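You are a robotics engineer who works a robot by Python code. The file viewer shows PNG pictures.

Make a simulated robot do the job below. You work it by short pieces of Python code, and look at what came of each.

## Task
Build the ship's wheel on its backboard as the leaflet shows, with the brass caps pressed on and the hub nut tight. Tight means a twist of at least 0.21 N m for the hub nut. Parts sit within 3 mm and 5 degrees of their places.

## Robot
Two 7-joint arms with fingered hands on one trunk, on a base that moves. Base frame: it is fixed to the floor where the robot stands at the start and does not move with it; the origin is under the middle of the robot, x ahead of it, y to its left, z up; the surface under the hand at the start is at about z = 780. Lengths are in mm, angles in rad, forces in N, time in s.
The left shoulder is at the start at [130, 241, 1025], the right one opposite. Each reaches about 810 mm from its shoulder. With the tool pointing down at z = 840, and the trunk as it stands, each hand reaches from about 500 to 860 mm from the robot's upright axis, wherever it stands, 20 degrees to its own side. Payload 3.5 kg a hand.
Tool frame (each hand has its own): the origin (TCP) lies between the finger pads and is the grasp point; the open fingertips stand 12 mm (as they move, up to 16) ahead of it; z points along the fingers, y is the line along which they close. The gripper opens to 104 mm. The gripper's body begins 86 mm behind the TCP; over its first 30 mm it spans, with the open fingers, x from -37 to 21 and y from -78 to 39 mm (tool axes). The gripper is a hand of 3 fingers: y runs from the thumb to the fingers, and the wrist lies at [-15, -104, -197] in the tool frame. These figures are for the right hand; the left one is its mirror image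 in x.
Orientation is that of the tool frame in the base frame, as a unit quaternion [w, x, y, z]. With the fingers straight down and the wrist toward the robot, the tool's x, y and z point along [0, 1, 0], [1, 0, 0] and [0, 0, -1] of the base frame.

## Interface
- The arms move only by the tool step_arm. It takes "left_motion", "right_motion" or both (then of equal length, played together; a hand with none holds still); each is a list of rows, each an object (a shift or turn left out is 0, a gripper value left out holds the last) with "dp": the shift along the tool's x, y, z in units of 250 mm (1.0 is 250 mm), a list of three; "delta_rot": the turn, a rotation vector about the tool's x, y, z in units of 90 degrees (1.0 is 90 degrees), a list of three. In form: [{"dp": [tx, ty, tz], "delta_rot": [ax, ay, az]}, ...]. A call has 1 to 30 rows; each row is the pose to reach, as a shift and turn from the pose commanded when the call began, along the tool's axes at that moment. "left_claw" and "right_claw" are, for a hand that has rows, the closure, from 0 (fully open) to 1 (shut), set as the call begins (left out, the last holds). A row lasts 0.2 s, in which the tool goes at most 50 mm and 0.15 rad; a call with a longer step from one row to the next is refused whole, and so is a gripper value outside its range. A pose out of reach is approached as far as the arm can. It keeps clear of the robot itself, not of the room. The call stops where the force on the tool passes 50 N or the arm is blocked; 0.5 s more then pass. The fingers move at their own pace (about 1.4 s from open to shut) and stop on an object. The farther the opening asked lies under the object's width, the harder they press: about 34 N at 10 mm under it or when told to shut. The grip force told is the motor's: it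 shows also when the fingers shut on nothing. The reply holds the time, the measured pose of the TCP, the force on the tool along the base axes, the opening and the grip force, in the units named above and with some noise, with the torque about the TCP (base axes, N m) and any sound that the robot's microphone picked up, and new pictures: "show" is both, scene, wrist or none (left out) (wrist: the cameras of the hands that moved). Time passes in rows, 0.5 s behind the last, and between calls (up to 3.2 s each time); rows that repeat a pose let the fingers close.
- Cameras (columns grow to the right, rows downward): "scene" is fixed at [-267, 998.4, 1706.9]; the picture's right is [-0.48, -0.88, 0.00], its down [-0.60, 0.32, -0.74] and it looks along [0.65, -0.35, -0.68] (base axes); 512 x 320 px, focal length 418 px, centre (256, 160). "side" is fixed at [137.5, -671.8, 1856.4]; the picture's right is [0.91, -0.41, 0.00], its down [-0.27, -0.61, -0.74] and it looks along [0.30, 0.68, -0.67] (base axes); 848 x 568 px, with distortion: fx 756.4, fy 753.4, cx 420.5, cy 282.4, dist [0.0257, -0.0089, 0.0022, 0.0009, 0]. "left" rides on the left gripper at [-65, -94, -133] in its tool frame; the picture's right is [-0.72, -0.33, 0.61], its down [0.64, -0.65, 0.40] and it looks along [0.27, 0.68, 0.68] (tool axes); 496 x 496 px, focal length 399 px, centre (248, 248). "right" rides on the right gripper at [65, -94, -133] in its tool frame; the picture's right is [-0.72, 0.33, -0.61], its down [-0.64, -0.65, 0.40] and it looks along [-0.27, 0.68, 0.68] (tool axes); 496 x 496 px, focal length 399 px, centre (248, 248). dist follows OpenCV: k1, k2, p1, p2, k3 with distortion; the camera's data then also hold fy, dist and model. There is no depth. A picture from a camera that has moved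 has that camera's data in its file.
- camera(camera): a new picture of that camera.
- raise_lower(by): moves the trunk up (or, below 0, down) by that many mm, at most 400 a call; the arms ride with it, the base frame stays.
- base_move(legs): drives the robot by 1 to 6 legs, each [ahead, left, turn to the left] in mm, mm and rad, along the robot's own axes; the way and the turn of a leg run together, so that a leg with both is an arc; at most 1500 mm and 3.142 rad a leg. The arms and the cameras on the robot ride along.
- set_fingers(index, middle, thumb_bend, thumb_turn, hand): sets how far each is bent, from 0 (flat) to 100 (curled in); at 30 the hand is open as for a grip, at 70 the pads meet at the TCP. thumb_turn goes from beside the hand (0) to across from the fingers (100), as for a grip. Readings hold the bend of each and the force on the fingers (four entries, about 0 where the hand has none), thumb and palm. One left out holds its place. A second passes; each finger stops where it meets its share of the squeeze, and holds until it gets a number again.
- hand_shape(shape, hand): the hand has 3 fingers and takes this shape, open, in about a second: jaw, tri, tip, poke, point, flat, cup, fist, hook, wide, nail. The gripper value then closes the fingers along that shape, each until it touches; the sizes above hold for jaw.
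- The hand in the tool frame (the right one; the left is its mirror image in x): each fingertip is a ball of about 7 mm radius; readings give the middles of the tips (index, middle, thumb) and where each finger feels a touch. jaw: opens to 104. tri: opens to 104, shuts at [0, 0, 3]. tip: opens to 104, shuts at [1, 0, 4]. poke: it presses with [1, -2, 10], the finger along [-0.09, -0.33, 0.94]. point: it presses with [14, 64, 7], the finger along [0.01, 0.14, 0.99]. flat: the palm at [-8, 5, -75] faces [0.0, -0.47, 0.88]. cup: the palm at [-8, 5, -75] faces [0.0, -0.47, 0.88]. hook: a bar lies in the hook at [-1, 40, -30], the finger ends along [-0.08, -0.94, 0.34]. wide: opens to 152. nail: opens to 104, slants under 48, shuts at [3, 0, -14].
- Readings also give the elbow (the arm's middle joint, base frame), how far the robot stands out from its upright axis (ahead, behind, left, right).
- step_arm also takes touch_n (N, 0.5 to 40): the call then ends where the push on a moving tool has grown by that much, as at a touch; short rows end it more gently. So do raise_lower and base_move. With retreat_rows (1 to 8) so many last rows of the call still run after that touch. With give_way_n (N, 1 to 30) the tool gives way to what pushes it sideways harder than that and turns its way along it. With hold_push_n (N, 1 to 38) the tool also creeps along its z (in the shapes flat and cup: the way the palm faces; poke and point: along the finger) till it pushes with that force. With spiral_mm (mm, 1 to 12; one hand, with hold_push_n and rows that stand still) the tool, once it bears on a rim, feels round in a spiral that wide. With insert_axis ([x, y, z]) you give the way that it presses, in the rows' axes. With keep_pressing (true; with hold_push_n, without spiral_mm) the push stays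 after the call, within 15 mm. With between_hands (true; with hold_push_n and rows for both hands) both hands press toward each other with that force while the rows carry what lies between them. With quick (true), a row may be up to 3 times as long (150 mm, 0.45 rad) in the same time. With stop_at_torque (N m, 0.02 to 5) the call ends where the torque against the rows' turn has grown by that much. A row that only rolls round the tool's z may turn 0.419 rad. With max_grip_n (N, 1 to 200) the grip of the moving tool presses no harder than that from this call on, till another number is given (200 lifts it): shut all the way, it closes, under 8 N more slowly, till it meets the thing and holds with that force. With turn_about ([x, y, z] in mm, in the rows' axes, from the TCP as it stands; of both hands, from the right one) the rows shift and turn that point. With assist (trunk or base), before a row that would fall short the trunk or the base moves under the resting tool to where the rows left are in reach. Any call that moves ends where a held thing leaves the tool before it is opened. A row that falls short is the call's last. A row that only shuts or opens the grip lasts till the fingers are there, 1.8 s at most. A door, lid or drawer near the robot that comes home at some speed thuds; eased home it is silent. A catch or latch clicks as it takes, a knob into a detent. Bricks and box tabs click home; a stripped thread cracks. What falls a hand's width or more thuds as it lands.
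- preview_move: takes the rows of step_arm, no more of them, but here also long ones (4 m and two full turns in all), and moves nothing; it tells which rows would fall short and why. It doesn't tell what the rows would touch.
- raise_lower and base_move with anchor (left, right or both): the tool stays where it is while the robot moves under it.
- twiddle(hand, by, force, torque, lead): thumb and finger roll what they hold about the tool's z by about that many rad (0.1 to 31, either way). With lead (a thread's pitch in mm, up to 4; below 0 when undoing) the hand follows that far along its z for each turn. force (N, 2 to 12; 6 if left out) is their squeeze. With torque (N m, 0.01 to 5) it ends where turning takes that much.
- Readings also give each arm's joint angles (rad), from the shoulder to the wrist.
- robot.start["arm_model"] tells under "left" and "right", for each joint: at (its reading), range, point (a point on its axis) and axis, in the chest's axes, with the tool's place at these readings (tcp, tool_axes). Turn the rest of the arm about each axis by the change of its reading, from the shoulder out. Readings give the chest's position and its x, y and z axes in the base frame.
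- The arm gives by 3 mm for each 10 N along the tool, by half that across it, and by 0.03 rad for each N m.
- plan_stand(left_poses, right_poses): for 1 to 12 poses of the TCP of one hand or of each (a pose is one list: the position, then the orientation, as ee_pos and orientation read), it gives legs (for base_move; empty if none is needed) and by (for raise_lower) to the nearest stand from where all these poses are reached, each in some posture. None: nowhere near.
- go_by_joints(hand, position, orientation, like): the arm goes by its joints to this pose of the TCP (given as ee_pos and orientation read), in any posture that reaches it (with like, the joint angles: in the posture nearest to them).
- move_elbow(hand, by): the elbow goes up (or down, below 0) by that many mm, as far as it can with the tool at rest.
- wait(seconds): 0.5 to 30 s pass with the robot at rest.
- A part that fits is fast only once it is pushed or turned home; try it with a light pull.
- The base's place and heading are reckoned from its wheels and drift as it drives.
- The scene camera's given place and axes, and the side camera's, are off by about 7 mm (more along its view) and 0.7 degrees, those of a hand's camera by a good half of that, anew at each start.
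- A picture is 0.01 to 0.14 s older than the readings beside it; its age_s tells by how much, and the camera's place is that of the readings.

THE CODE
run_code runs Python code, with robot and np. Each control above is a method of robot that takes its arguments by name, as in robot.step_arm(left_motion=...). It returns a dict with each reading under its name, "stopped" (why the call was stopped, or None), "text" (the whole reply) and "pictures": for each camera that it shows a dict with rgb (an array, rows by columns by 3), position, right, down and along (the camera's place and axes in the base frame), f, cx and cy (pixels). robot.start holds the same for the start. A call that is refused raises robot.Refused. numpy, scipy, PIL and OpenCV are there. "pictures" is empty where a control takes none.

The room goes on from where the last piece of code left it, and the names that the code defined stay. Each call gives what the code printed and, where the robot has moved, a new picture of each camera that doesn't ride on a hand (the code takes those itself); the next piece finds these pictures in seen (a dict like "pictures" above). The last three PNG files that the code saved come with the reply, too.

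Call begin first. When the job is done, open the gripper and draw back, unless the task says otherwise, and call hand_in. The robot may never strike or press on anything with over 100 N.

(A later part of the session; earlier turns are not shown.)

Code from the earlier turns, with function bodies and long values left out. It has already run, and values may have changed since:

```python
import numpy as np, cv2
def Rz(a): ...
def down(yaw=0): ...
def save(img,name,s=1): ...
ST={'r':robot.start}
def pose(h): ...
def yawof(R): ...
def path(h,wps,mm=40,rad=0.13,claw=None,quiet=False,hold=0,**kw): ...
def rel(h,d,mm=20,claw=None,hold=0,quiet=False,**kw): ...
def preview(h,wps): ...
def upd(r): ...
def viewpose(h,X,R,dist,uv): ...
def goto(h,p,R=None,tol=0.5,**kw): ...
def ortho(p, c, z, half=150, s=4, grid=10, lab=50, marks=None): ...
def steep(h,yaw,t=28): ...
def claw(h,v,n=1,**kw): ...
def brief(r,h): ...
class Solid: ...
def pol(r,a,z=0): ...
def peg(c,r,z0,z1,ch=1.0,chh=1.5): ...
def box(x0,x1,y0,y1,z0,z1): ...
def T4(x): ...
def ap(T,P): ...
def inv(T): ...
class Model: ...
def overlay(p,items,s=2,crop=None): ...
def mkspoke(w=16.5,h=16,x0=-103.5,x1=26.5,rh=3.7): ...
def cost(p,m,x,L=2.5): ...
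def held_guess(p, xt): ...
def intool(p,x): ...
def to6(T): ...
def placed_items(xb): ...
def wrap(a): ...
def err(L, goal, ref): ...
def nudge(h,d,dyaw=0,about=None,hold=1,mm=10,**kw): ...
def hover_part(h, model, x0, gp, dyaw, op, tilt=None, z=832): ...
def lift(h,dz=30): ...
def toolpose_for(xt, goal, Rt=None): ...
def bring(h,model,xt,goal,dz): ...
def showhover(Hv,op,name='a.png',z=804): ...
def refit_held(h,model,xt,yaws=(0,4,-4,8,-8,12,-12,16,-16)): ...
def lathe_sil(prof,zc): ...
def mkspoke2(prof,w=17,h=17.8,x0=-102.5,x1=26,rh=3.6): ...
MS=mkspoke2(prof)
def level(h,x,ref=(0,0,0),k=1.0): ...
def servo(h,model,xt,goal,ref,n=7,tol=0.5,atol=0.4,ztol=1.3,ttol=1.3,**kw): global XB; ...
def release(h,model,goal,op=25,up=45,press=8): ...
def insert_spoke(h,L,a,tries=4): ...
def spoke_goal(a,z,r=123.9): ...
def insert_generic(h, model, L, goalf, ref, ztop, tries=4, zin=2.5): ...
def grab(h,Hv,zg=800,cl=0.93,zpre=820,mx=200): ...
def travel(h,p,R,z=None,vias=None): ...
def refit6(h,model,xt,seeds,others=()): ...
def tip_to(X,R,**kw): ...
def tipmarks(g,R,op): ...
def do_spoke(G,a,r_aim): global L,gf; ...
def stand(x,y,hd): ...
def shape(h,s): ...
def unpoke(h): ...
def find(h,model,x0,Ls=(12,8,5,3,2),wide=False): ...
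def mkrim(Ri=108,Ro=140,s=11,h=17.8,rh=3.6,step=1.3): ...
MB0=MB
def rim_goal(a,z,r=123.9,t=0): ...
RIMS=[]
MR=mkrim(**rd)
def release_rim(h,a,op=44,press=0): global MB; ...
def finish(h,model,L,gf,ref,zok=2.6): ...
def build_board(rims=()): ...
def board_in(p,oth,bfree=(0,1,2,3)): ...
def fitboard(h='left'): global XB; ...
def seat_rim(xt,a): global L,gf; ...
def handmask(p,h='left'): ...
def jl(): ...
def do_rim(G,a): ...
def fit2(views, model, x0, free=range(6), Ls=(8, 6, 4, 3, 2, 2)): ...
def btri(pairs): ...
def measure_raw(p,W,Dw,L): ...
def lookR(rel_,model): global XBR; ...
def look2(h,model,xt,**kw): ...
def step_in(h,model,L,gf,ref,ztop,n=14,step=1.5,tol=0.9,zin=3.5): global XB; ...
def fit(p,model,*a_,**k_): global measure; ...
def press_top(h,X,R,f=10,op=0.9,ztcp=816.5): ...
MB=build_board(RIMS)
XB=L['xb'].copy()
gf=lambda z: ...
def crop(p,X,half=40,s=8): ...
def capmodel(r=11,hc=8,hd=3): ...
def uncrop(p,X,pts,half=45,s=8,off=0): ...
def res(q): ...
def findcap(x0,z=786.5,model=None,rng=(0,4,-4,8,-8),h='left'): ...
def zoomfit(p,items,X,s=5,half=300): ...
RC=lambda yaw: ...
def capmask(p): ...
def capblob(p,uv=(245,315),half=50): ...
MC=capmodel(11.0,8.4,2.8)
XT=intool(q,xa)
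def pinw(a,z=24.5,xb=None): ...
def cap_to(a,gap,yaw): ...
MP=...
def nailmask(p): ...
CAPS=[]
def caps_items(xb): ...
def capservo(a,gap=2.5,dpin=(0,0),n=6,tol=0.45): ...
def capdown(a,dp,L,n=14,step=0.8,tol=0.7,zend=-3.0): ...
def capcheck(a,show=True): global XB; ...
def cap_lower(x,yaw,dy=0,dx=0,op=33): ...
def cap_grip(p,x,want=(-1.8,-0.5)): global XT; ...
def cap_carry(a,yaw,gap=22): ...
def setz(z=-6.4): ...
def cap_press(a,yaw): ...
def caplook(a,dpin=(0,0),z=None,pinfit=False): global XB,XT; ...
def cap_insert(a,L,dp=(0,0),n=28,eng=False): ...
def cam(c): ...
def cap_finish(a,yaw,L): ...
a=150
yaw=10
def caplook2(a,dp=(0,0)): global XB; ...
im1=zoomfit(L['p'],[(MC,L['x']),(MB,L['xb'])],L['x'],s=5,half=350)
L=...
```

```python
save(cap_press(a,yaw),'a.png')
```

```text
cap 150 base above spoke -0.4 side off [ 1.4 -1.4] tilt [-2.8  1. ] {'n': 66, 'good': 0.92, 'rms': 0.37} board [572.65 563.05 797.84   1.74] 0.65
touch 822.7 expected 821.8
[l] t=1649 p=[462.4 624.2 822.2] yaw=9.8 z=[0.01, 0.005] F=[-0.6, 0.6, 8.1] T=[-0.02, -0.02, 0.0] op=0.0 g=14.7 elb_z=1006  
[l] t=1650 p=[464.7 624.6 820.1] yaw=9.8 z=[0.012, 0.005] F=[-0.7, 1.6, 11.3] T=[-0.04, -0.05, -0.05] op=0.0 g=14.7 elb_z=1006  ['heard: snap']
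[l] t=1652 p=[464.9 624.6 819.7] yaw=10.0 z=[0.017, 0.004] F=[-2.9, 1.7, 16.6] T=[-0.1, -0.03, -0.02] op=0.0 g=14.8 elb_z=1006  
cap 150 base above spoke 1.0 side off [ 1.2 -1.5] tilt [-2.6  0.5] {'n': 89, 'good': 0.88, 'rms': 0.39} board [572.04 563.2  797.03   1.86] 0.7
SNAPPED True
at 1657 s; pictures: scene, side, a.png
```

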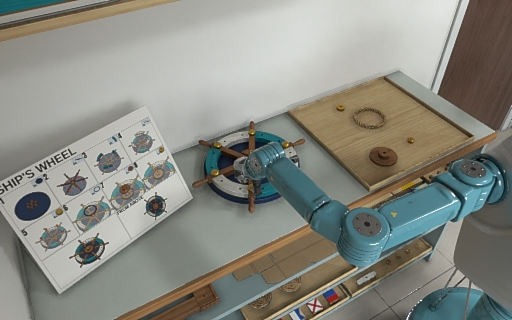

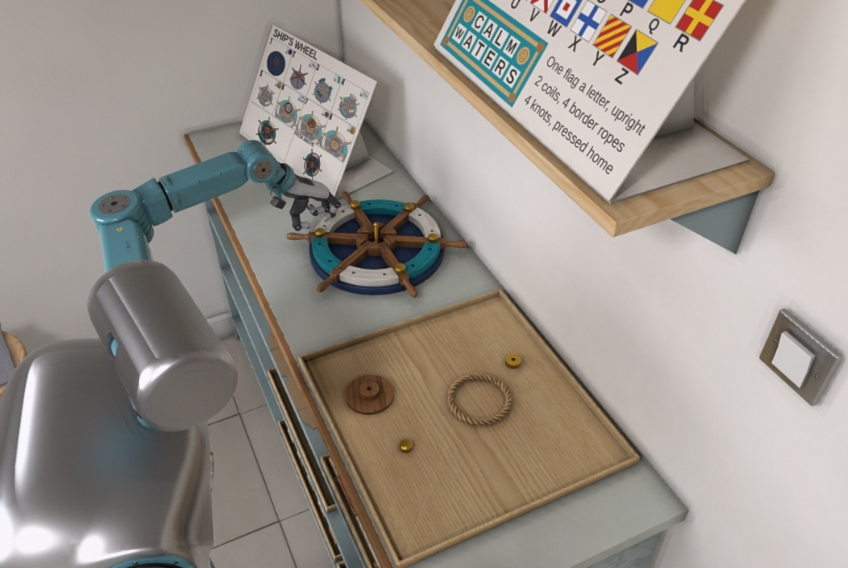

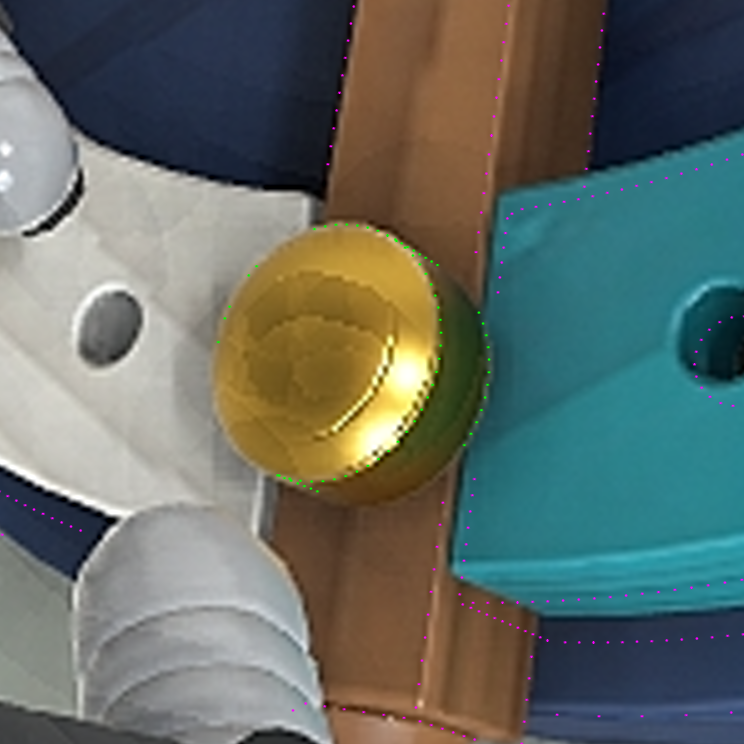

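```python
rel('left',(0,0,40),mm=10,quiet=True)
C=np.r_[XB[:2],813]
SV=[]
for yaw_,t_,dist in [(10,28,400),(55,28,400)]:
    R=steep('left',yaw_,t_); t=viewpose('left',C,R,dist,(330,190)); t=t[0] if isinstance(t,tuple) else t; print(t)
    tx=preview('left',[(t,R)])['text']; print(tx[:200])
```

```text
[ 472.02  613.59 1031.72]
left hand would fall short: row 1 (row 1: the arm is stretched; short by 11.0 mm and 0.035 rad; the last pose is in reach with the trunk moved by 100.0 mm; with assist the robot looks for a place from
[ 465.69  528.1  1031.72]
every row is in reach
left fingertips at the last pose, as now bent (base frame): [[484.0, 548.0, 1031.0], [467.0, 548.0, 1074.0], [459.0, 514.0, 1056.0]]
at 1659 s; pictures: scene, side
```

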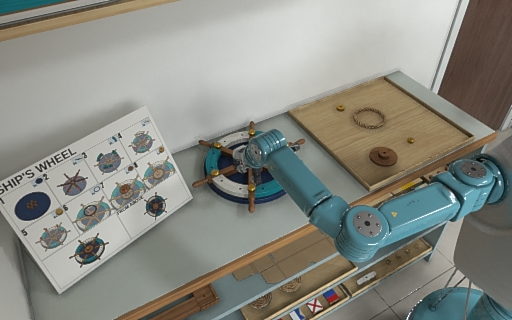

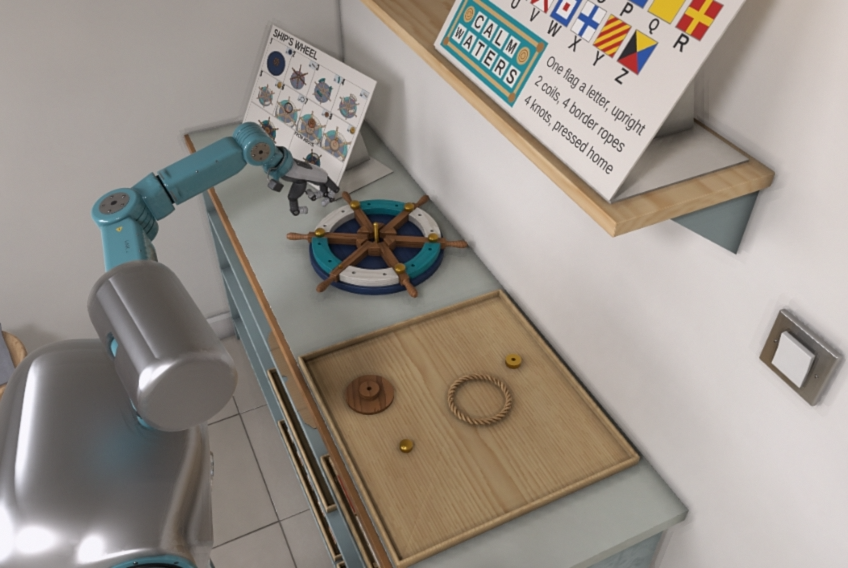

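```python
R=steep('left',45,28); t=viewpose('left',C,R,400,(330,190)); t=t[0] if isinstance(t,tuple) else t
r=path('left',[((462,600,960),down(20)),(t,R)]); goto('left',t,R)
upd(robot.wait(seconds=0.7)); ps=cam('left'); ps['hand']='left'; ps['mask']=nailmask(ps)
xb,i2=board_in(ps,caps_items(XB)); xb,i2=fit(ps,MB,xb,free=range(6),others=caps_items(xb),Ls=(3,2,2)); print(xb,i2)
def survey(p,xb,caps=True):
    Tb=T4(xb); out={}
    for a_ in RIMS:
        x0=to6(Tb@T4(rim_goal(a_,0))); oth=[(MS,Tb@T4(spoke_goal(30+60*k,0,123.7))) for k in range(6)]+caps_items(xb)
        x,i=fit(p,MR,x0,free=(0,1,3),others=oth,Ls=(4,3,2,2)); d=to6(inv(Tb@T4(rim_goal(a_,0)))@T4(x)); print('rim',a_,'radial,tangential,yaw',d[[0,1,3]].round(1),i); out['r',a_]=x
    for k in range(6):
        g=spoke_goal(30+60*k,0,123.7); x0=to6(Tb@T4(g)); oth=[(MR,Tb@T4(rim_goal(a_,0))) for a_ in RIMS]+caps_items(xb)+[(MB0,Tb)]
        x,i=fit(p,MS,x0,free=(0,1,3),others=oth,Ls=(4,3,2,2)); d=to6(inv(Tb@T4(g))@T4(x)); print('spoke',30+60*k,d[[0,1,3]].round(1),i); out['s',k]=x
    for a_ in CAPS:
        x0=np.r_[ap(Tb,pol(123.9,a_,17.8)),0,0,0]; x,i=fit(p,MC,x0,free=(0,1),Ls=(4,3,2,2)); print('cap',a_,(Rz(-a_-xb[3])@(x[:3]-x0[:3]))[:2].round(1),i); out['c',a_]=x
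    return out
o=survey(ps,xb)
save(overlay(ps,[(MB,xb)],2.5),'a.png'); save(ortho(ps,xb,xb[2]+17,170,3.2,grid=0),'b.png')
```

```text
[l] t=1661 p=[ 464.6  545.6 1031.8] yaw=44.2 z=[-0.285, -0.375] F=[0.0, 1.2, 0.1] T=[0.02, 0.01, 0.0] op=32.4 g=0.0 elb_z=1096  
[571.73 561.48 798.58   1.91   0.08   0.17] {'n': 3515, 'good': 0.86, 'rms': 0.43}
rim 60 radial,tangential,yaw [ 0.2  0.2 -0.4] {'n': 287, 'good': 0.99, 'rms': 0.29}
rim -60 radial,tangential,yaw [ 0.4 -0.4  0.3] {'n': 264, 'good': 0.91, 'rms': 0.26}
rim 180 radial,tangential,yaw [-0.5 -1.3 -0.4] {'n': 338, 'good': 0.9, 'rms': 0.44}
rim 120 radial,tangential,yaw [-0.6 -0.1  0.5] {'n': 20, 'good': 0.9, 'rms': 0.34}
rim -120 radial,tangential,yaw [ 0.6  0.1 -0.2] {'n': 347, 'good': 0.9, 'rms': 0.45}
rim 0 radial,tangential,yaw [ 0.  -0.3 -0.6] {'n': 312, 'good': 0.99, 'rms': 0.29}
spoke 30 [-0.6  0.2 -0.1] {'n': 226, 'good': 0.83, 'rms': 0.49}
spoke 90 [-1.5 -0.1 -0.4] {'n': 241, 'good': 0.82, 'rms': 0.49}
spoke 150 [ 0.4  0.5 -0. ] {'n': 255, 'good': 0.93, 'rms': 0.44}
spoke 210 [-0.3 -0.3  0.2] {'n': 293, 'good': 0.94, 'rms': 0.54}
spoke 270 [-1.   0.3  0.1] {'n': 182, 'good': 0.95, 'rms': 0.52}
spoke 330 [-0.4 -0.1  0. ] {'n': 301, 'good': 0.87, 'rms': 0.46}
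cap 330 [-0.5  0.3] {'n': 112, 'good': 0.9, 'rms': 0.47}
cap 30 [-0.4  0.7] {'n': 112, 'good': 0.95, 'rms': 0.46}
cap 90 [-0.6 -0.1] {'n': 97, 'good': 0.96, 'rms': 0.38}
cap 270 [-1.   0.5] {'n': 86, 'good': 0.78, 'rms': 0.43}
cap 150 [-0.7  0.1] {'n': 110, 'good': 0.87, 'rms': 0.4}
at 1664 s; pictures: scene, side, a.png, b.png
```

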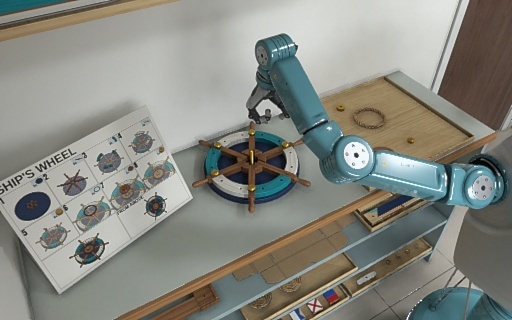

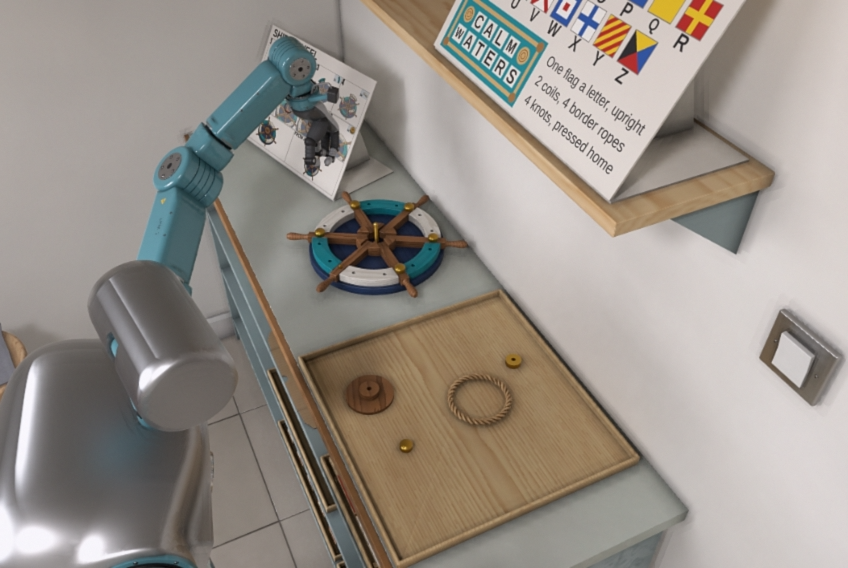

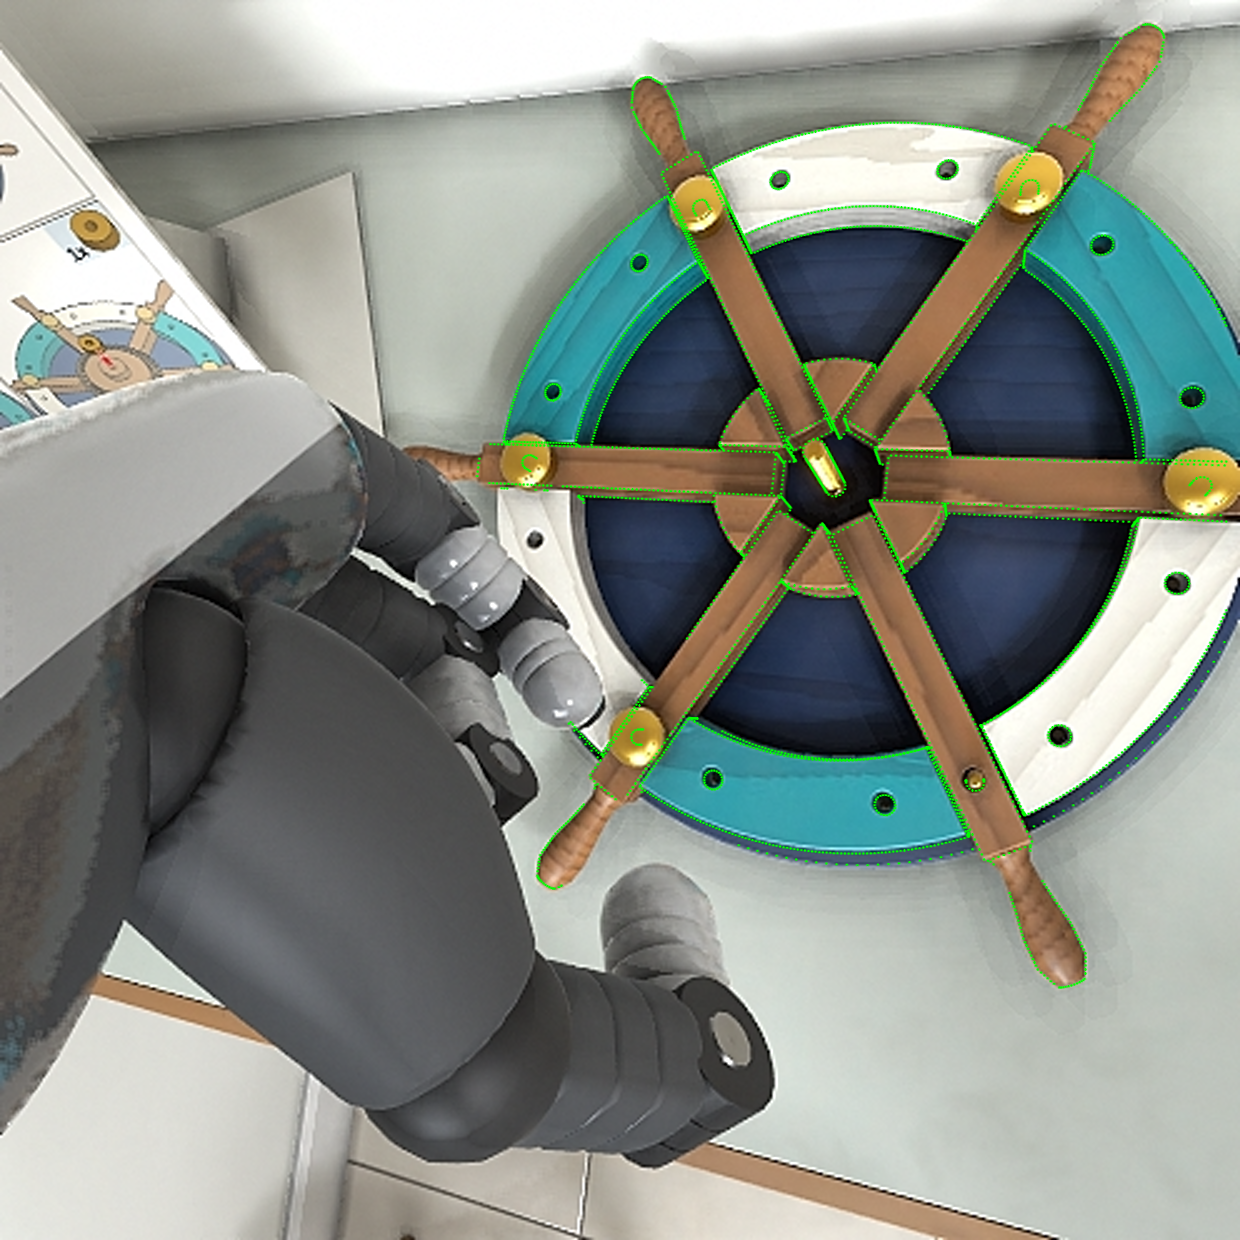

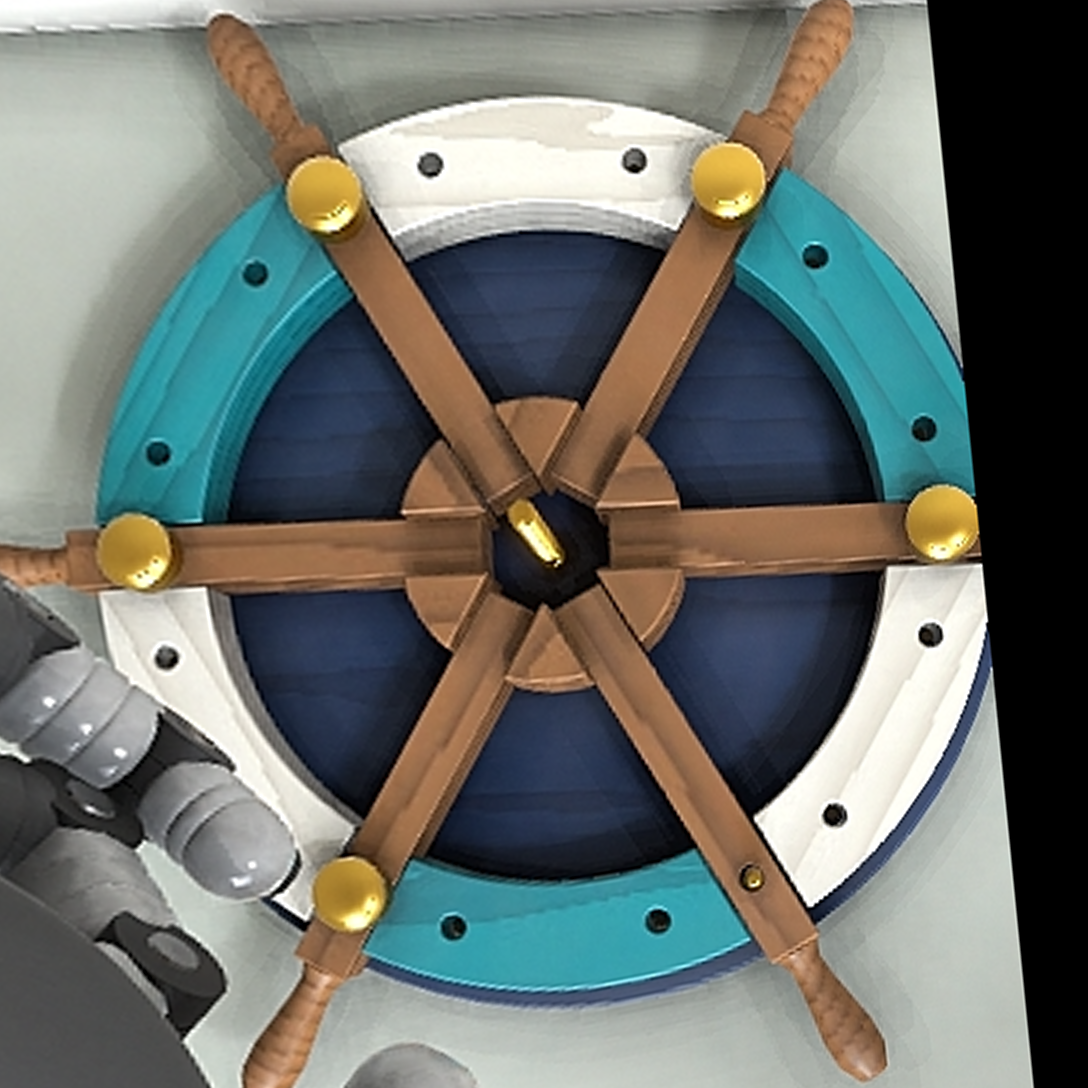

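```python
Tb=T4(xb); ASB={k:inv(Tb)@T4(v) for k,v in o.items()}
def build_asbuilt():
    so=list(MB0.solids); occ=[]; cur=list(MB0.curves)
    for k in range(6):
        T_=ASB['s',k]; so.append(Solid(ap(T_,MS.solids[0].V))); occ.append(Solid(ap(T_,MS.occl[0].V)))
        for f in MS.curves[1:]: cur.append((lambda f,T_: (lambda cam: ap(T_,f(ap(inv(T_),cam)))))(f,T_))
    for a_ in RIMS:
        T_=ASB['r',a_]; cur+=[ap(T_,C) for C in MR.curves]; occ+=[Solid(ap(T_,o.V)) for o in MR.occl]
    return Model(so,cur,occl=occ,step=1.8)
MB=build_asbuilt(); XB=np.r_[xb[:2],797,xb[3],0,0]
path('left',[((480,480,960),down(25))],quiet=True)
travel('left',(421,58,825),down(0),z=890); brief(ST['r'],'left'); jl()
p,x,i1=findcap((421,38)); print(x,i1)
p,x=cap_lower(x,0,dx=-0.3)
q,xa=cap_grip(p,x,want=(-2.3,-0.5)); setz()
a=210; yaw=30; L=cap_carry(a,yaw,gap=27)
save(np.hstack([zoomfit(L['p'],[(MC,L['x']),(MP,L['pin'])],L['x'][:3]-[0,0,18],s=6,half=372),overlay(L['p'],[(MC,L['x']),(MB,L['xb'])],1.5)]),'a.png')
```

```text
[l] t=1671 p=[421.2  59.3 826.1] yaw=0.5 z=[-0.004, -0.001] F=[0.3, 0.1, -0.5] T=[0.0, 0.01, 0.0] op=32.4 g=0.1 elb_z=1091  
joint margins [0.7  0.92 0.72 0.25 1.72 0.48 1.05] elbow [364.1, 342.2, 1091.3]
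[423.64  41.64 786.5    0.     0.     0.  ] {'n': 110, 'good': 0.96, 'rms': 0.41}
[423.24  41.63] {'n': 84, 'good': 0.94, 'rms': 0.41}
[l] t=1681 p=[423.8  45.2 779.3] yaw=-0.0 z=[-0.001, -0.004] F=[0.7, 0.6, 0.6] T=[0.0, -0.01, 0.01] op=32.9 g=0.1 elb_z=1063 STOP:stopped in row 11 (left hand): the force on the tool changed by as much as was asked; the commanded pose now l 
[0.9, 0.0, 0.0, 0.1, 0.0, 0.0] [[-4.7, 19.7, -5.9], None, None]
[423.07  41.07] {'n': 104, 'good': 0.89, 'rms': 0.52} in tool [-3.11 -0.87 -5.92]
[l] t=1682 p=[424.9  42.3 779.5] yaw=0.0 z=[0.003, -0.003] F=[0.7, -0.4, 1.8] T=[-0.04, -0.08, 0.03] op=33.2 g=0.1 elb_z=1062 STOP:stopped in row 4 (left hand): the force on the tool changed by as much as was asked; the commanded pose now li 
[[-5.6, 20.6, -6.3], None, None]
before {'n': 104, 'good': 0.88, 'rms': 0.52} in tool [-2.77 -1.56 -5.92]
[l] t=1685 p=[424.3  45.1 779.3] yaw=0.0 z=[0.003, -0.003] F=[-0.3, 0.8, 2.8] T=[-0.04, 0.0, 0.02] op=17.8 g=5.0 elb_z=1063  
[7.4, 0.0, 0.0, 0.0, 6.7, 0.0] [[-3.7, 16.3, -14.2], [8.5, -3.6, -56.9], [-1.6, -17.0, -14.4]] [[-3.9, 12.4, -11.9], None, [-1.3, -13.4, -12.5]]
17.6 [4.4, 0.0, 0.0, 0.0, 4.5, 0.1] [[-3.7, 10.6, -15.2], None, [-1.7, -11.9, -14.7]]
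held [-3.3  -1.52 -7.19] {'n': 76, 'good': 0.91, 'rms': 0.43} tilt [2.7  1.14] {'n': 81, 'good': 0.9, 'rms': 0.38}
[l] t=1696 p=[467.6 498.5 841.5] yaw=29.6 z=[0.001, -0.003] F=[0.7, -0.1, 0.2] T=[-0.03, -0.02, 0.01] op=17.5 g=5.1 elb_z=989  
joint margins [0.7  0.82 0.82 0.45 1.8  0.61 2.  ] elbow [114.5, 564.8, 988.7]
  d [-0.1   0.89] gap 27.8 tilt [2.1 0.9] 0.81 0.74 F [-0.19, 0.04, -0.56] tcpz 841.4 (array([ 0.1 , -0.14]), {'n': 50, 'good': 0.86, 'rms': 0.32})
at 1696 s; pictures: scene, side, a.png
```

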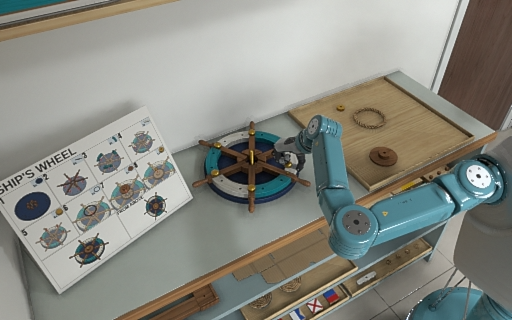

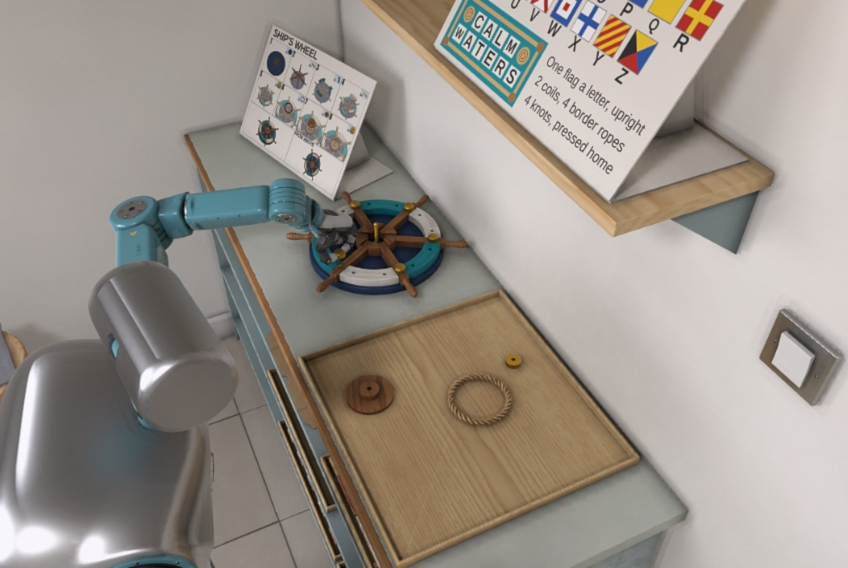

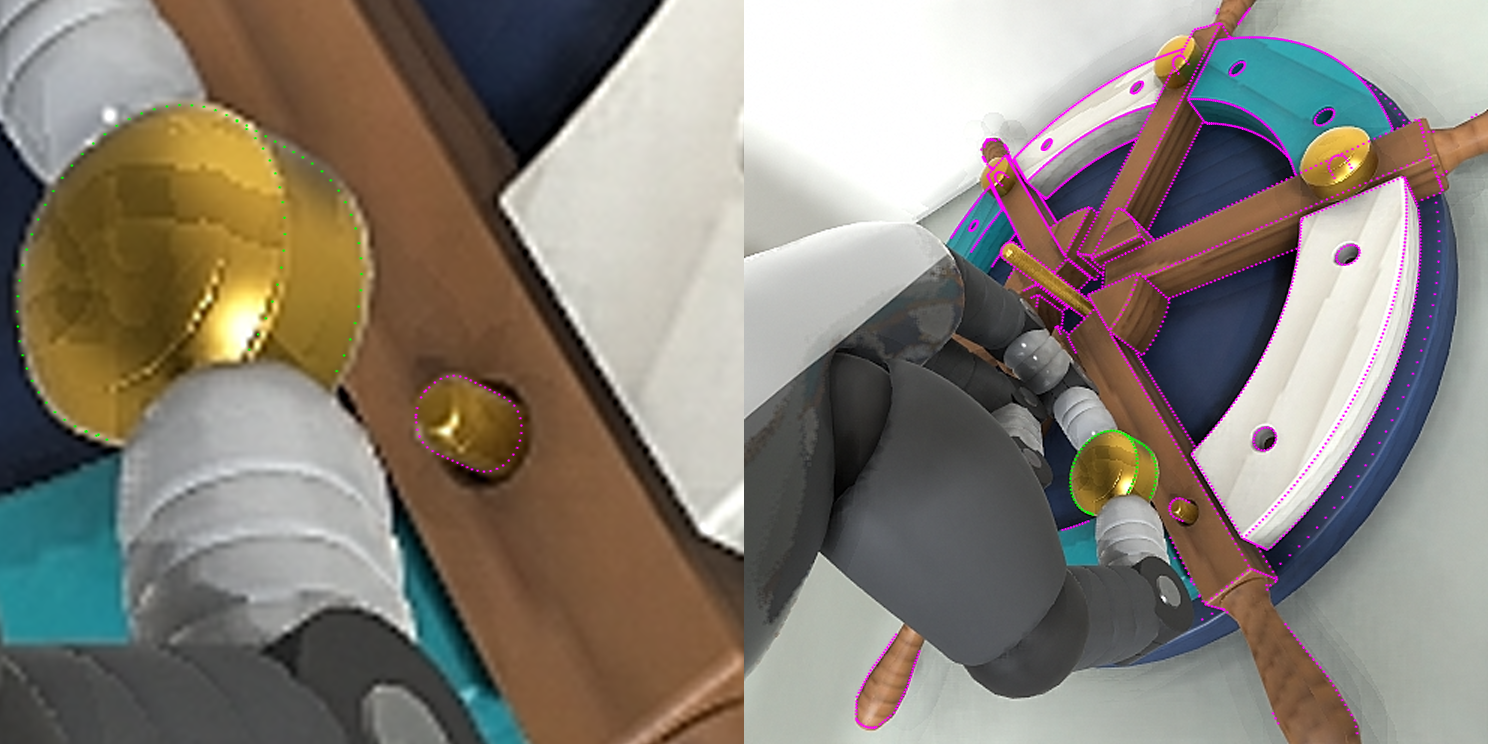

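```python
L=cap_finish(a,yaw,L)
```

```text
d [-0.07  0.43] gap 27.8 tilt [2.6 0.9] 0.79 0.74 F [-0.05, 0.36, -0.53] tcpz 841.4 
  d [-0.45  0.33] gap 7.7 tilt [2.1 0.7] 0.73 0.69 F [0.18, 0.25, -0.5] tcpz 822.9 
  d [-0.03  1.13] gap 6.3 tilt [1.9 0.7] 0.7 0.67 F [0.06, 0.24, -0.41] tcpz 821.5 
  d [ 0.39 -0.23] gap 5.3 tilt [2.1 0.5] 0.72 0.71 F [0.09, 0.11, 0.0] tcpz 819.3 
  d [-0.92 -0.55] gap 4.3 tilt [1.9 0.8] 0.73 0.69 F [0.01, -0.06, -0.55] tcpz 818.3 
  d [-0.2  -0.07] gap 4.3 tilt [2.1 0.6] 0.68 0.72 F [0.55, 0.07, 0.09] tcpz 817.3 
  d [ 0.26 -0.  ] gap 2.3 tilt [-2.6  0.5] 0.67 0.69 F [0.16, -0.2, -0.82] tcpz 816.5 
  d [0.38 0.44] gap 0.7 tilt [1.7 0.4] 0.67 0.69 F [-0.38, -0.03, -0.52] tcpz 814.5 
  d [0.4  0.42] gap -0.4 tilt [1.7 0.5] 0.67 0.69 F [0.62, -0.18, -0.2] tcpz 813.3 
  d [-0.14  0.28] gap -0.5 tilt [-1.8  1.9] 0.67 0.65 F [-2.04, -0.81, -0.09] tcpz 813.6 
  d [-0.16  0.33] gap -2.2 tilt [1.6 0.4] 0.7 0.65 F [-0.21, -0.04, -0.44] tcpz 811.3 
  d [0.4  0.23] gap -2.1 tilt [-2.5  0.8] 0.7 0.68 F [0.83, -0.5, -0.26] tcpz 811.4 
  d [0.28 0.14] gap -3.8 tilt [-2.5 -0.1] 0.73 0.65 F [0.67, 0.13, -0.48] tcpz 809.7 
  d [0.33 0.28] gap -4.6 tilt [-2.2  0. ] 0.8 0.69 F [0.43, 0.17, -0.19] tcpz 810.0 
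  d [-0.02  0.42] gap -4.7 tilt [-1.8  1. ] 0.81 0.68 F [-0.39, 0.01, 0.07] tcpz 809.9 
  d [-0.08  0.31] gap -4.9 tilt [-1.5  1.2] 0.79 0.65 F [0.01, 0.1, 1.52] tcpz 809.7 
True
cap 210 base above spoke -0.0 side off [ 0.2 -0.1] tilt [0.1 2.4] {'n': 84, 'good': 0.88, 'rms': 0.4} board [573.8  562.55 796.27   1.94] 0.72
touch 821.9 expected 820.3
[l] t=1727 p=[465.9 501.1 821.4] yaw=29.8 z=[0.003, 0.001] F=[-0.5, 0.4, 6.9] T=[-0.01, -0.01, 0.0] op=0.0 g=15.4 elb_z=987  
[l] t=1729 p=[465.5 501.8 820.1] yaw=29.9 z=[0.008, 0.002] F=[-2.1, 0.8, 12.4] T=[-0.04, -0.07, 0.03] op=0.0 g=15.3 elb_z=987  ['heard: snap']
[l] t=1730 p=[465.5 501.8 819.8] yaw=29.8 z=[0.011, 0.003] F=[-1.1, -0.6, 15.5] T=[-0.11, -0.03, -0.01] op=0.0 g=14.7 elb_z=990  
cap 210 base above spoke 0.7 side off [ 0.2 -0.1] tilt [-3.4  3.3] {'n': 110, 'good': 0.83, 'rms': 0.52} board [574.99 561.81 797.22   1.99] 0.7
SNAPPED True
at 1736 s; pictures: scene, side, a.png
```

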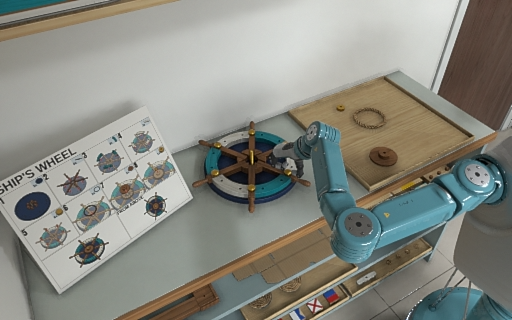

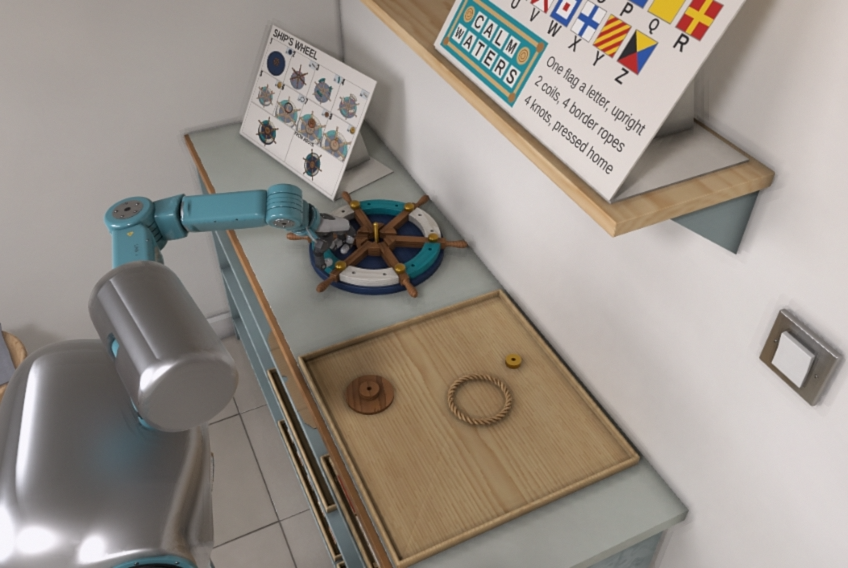

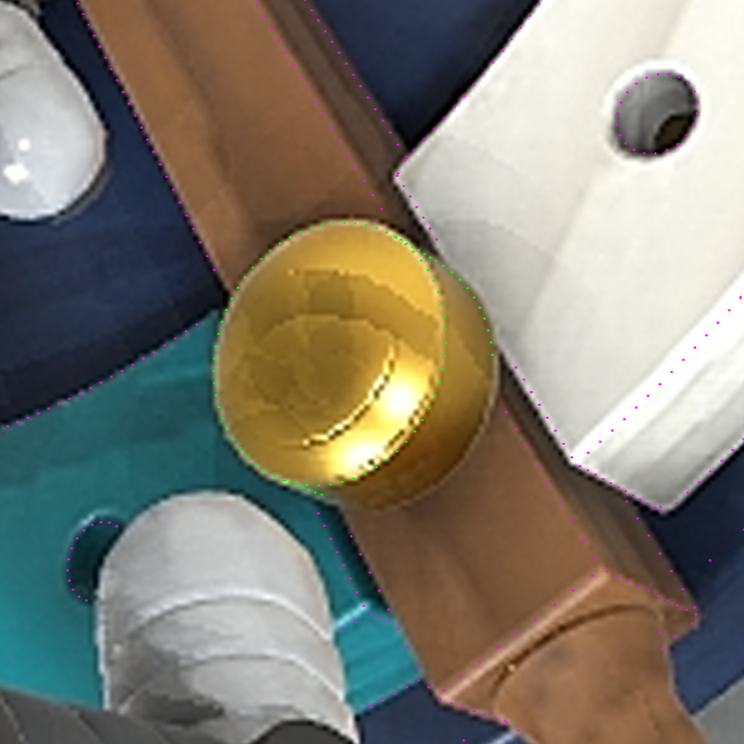

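```python
rel('left',(0,0,40),mm=10,quiet=True)
CR=np.array([577,88,792.])
R=steep('left',0,28); t=viewpose('left',CR,R,260,(350,230)); t=t[0] if isinstance(t,tuple) else t; print(t)
print(preview('left',[((500,300,930),down(0)),(t,R)])['text'][:300])
r=path('left',[((500,300,930),down(0)),(t,R)]); goto('left',t,R)
upd(robot.wait(seconds=0.7)); pr1=cam('left'); pr1['hand']='left'
R=down(-30); t=viewpose('left',CR,R,240,(370,250)); t=t[0] if isinstance(t,tuple) else t; print(t); 
r=goto('left',t,R); upd(robot.wait(seconds=0.7)); pr2=cam('left'); pr2['hand']='left'
save(np.hstack([pr1['rgb'],pr2['rgb']]),'a.png',1.6)
save(np.hstack([ortho(pr1,CR,792,70,6),ortho(pr2,CR,792,70,6)]),'b.png')
```

```text
[552.6  144.29 882.5 ]
every row is in reach
left fingertips at the last pose, as now bent (base frame): [[581.0, 142.0, 883.0], [572.0, 156.0, 924.0], [538.0, 143.0, 907.0]]
[l] t=1740 p=[552.6 143.5 883.9] yaw=-1.1 z=[-0.47, -0.076] F=[-0.1, 0.2, 0.3] T=[0.02, 0.03, 0.01] op=33.9 g=0.0 elb_z=1062  
[569.13 153.15 858.12]
at 1746 s; pictures: scene, side, a.png, b.png
```

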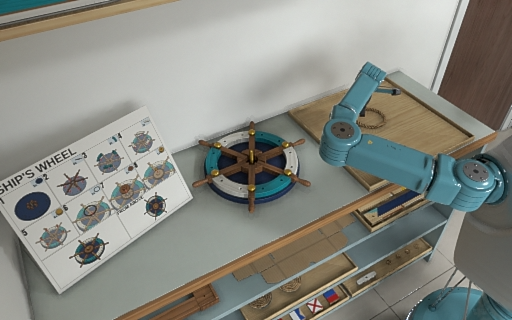

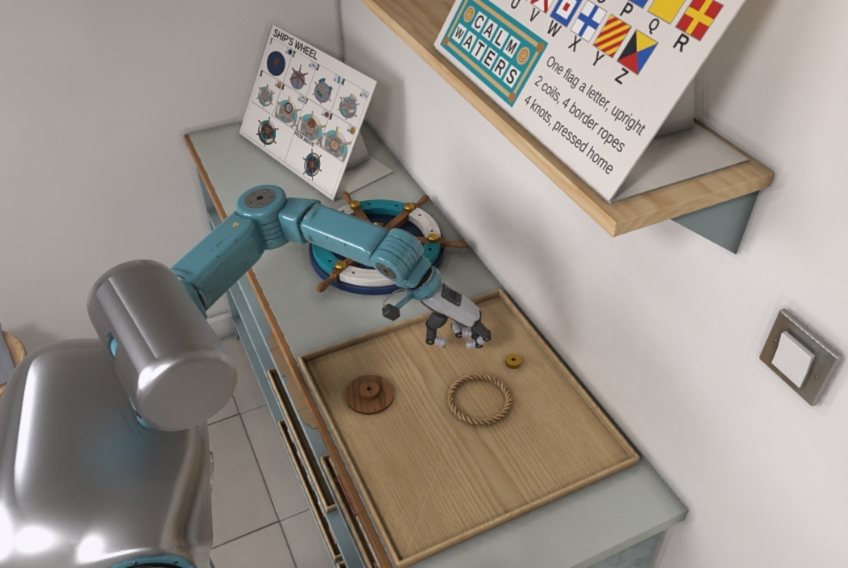

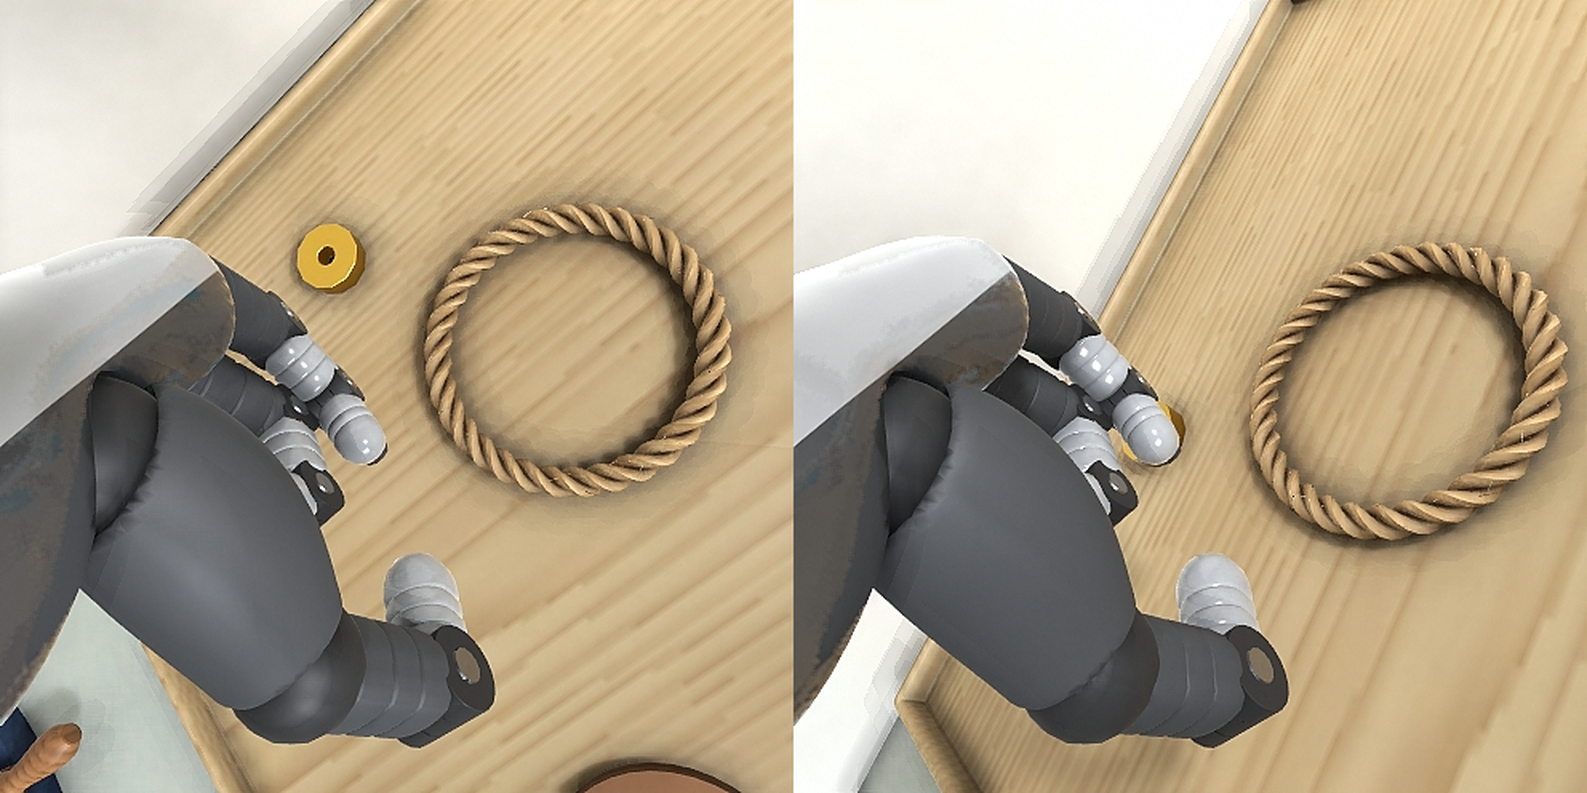

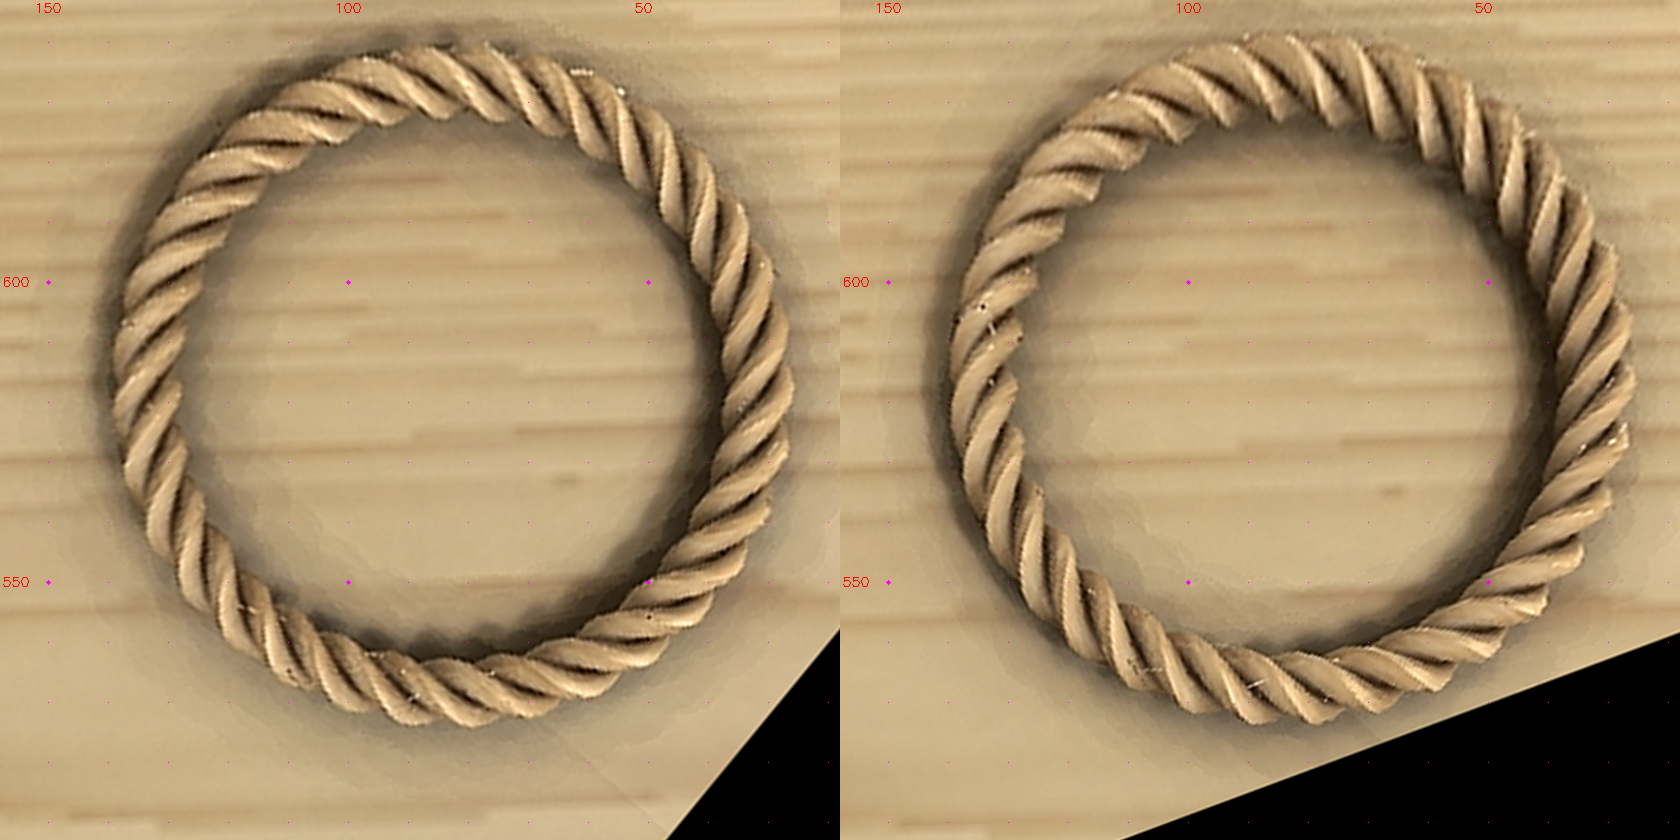

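```python
goto('left',(583,82,880),down(-10),mm=20)
claw('left',0.0,6,max_grip_n=200)
t=shape('left','wide'); print(ST['r']['left_opening'])
for v in (0.1,0.17,0.25,0.3):
    r=claw('left',v,4); print(v,r['left_opening'],r['left_fingertips'],r['left_bend'])
r=claw('left',0.15,4); print(r['left_opening'])
p=cam('left'); save(p['rgb'],'a.png',1.6)
```

```text
wide [14.0, 16.0, 0.0, 100.0] [[-5.9, 82.5, -14.6], [11.1, 83.3, -13.1], [-0.3, -84.6, -15.5]] [0.1, 0.0, 0.1, 0.0, 0.0, 0.0]
151.7
0.1 140.0 [[-6.3, 75.4, -7.9], [11.1, 75.3, -7.3], [-0.7, -76.1, -8.4]] [20.0, 21.0, 0.0, 100.0]
0.17 124.6 [[-6.1, 70.2, -3.4], [10.6, 70.0, -2.8], [-0.6, -70.7, -3.5]] [24.0, 24.0, 0.0, 100.0]
0.25 113.6 [[-6.3, 64.3, 0.4], [11.8, 65.3, 1.1], [-0.7, -64.7, -1.0]] [27.0, 27.0, 10.0, 98.0]
0.3 105.9 [[-6.0, 60.0, 1.9], [10.6, 61.0, 3.7], [0.5, -61.2, 0.2]] [31.0, 29.0, 30.0, 97.0]
128.5
at 1764 s; pictures: scene, side, a.png
```

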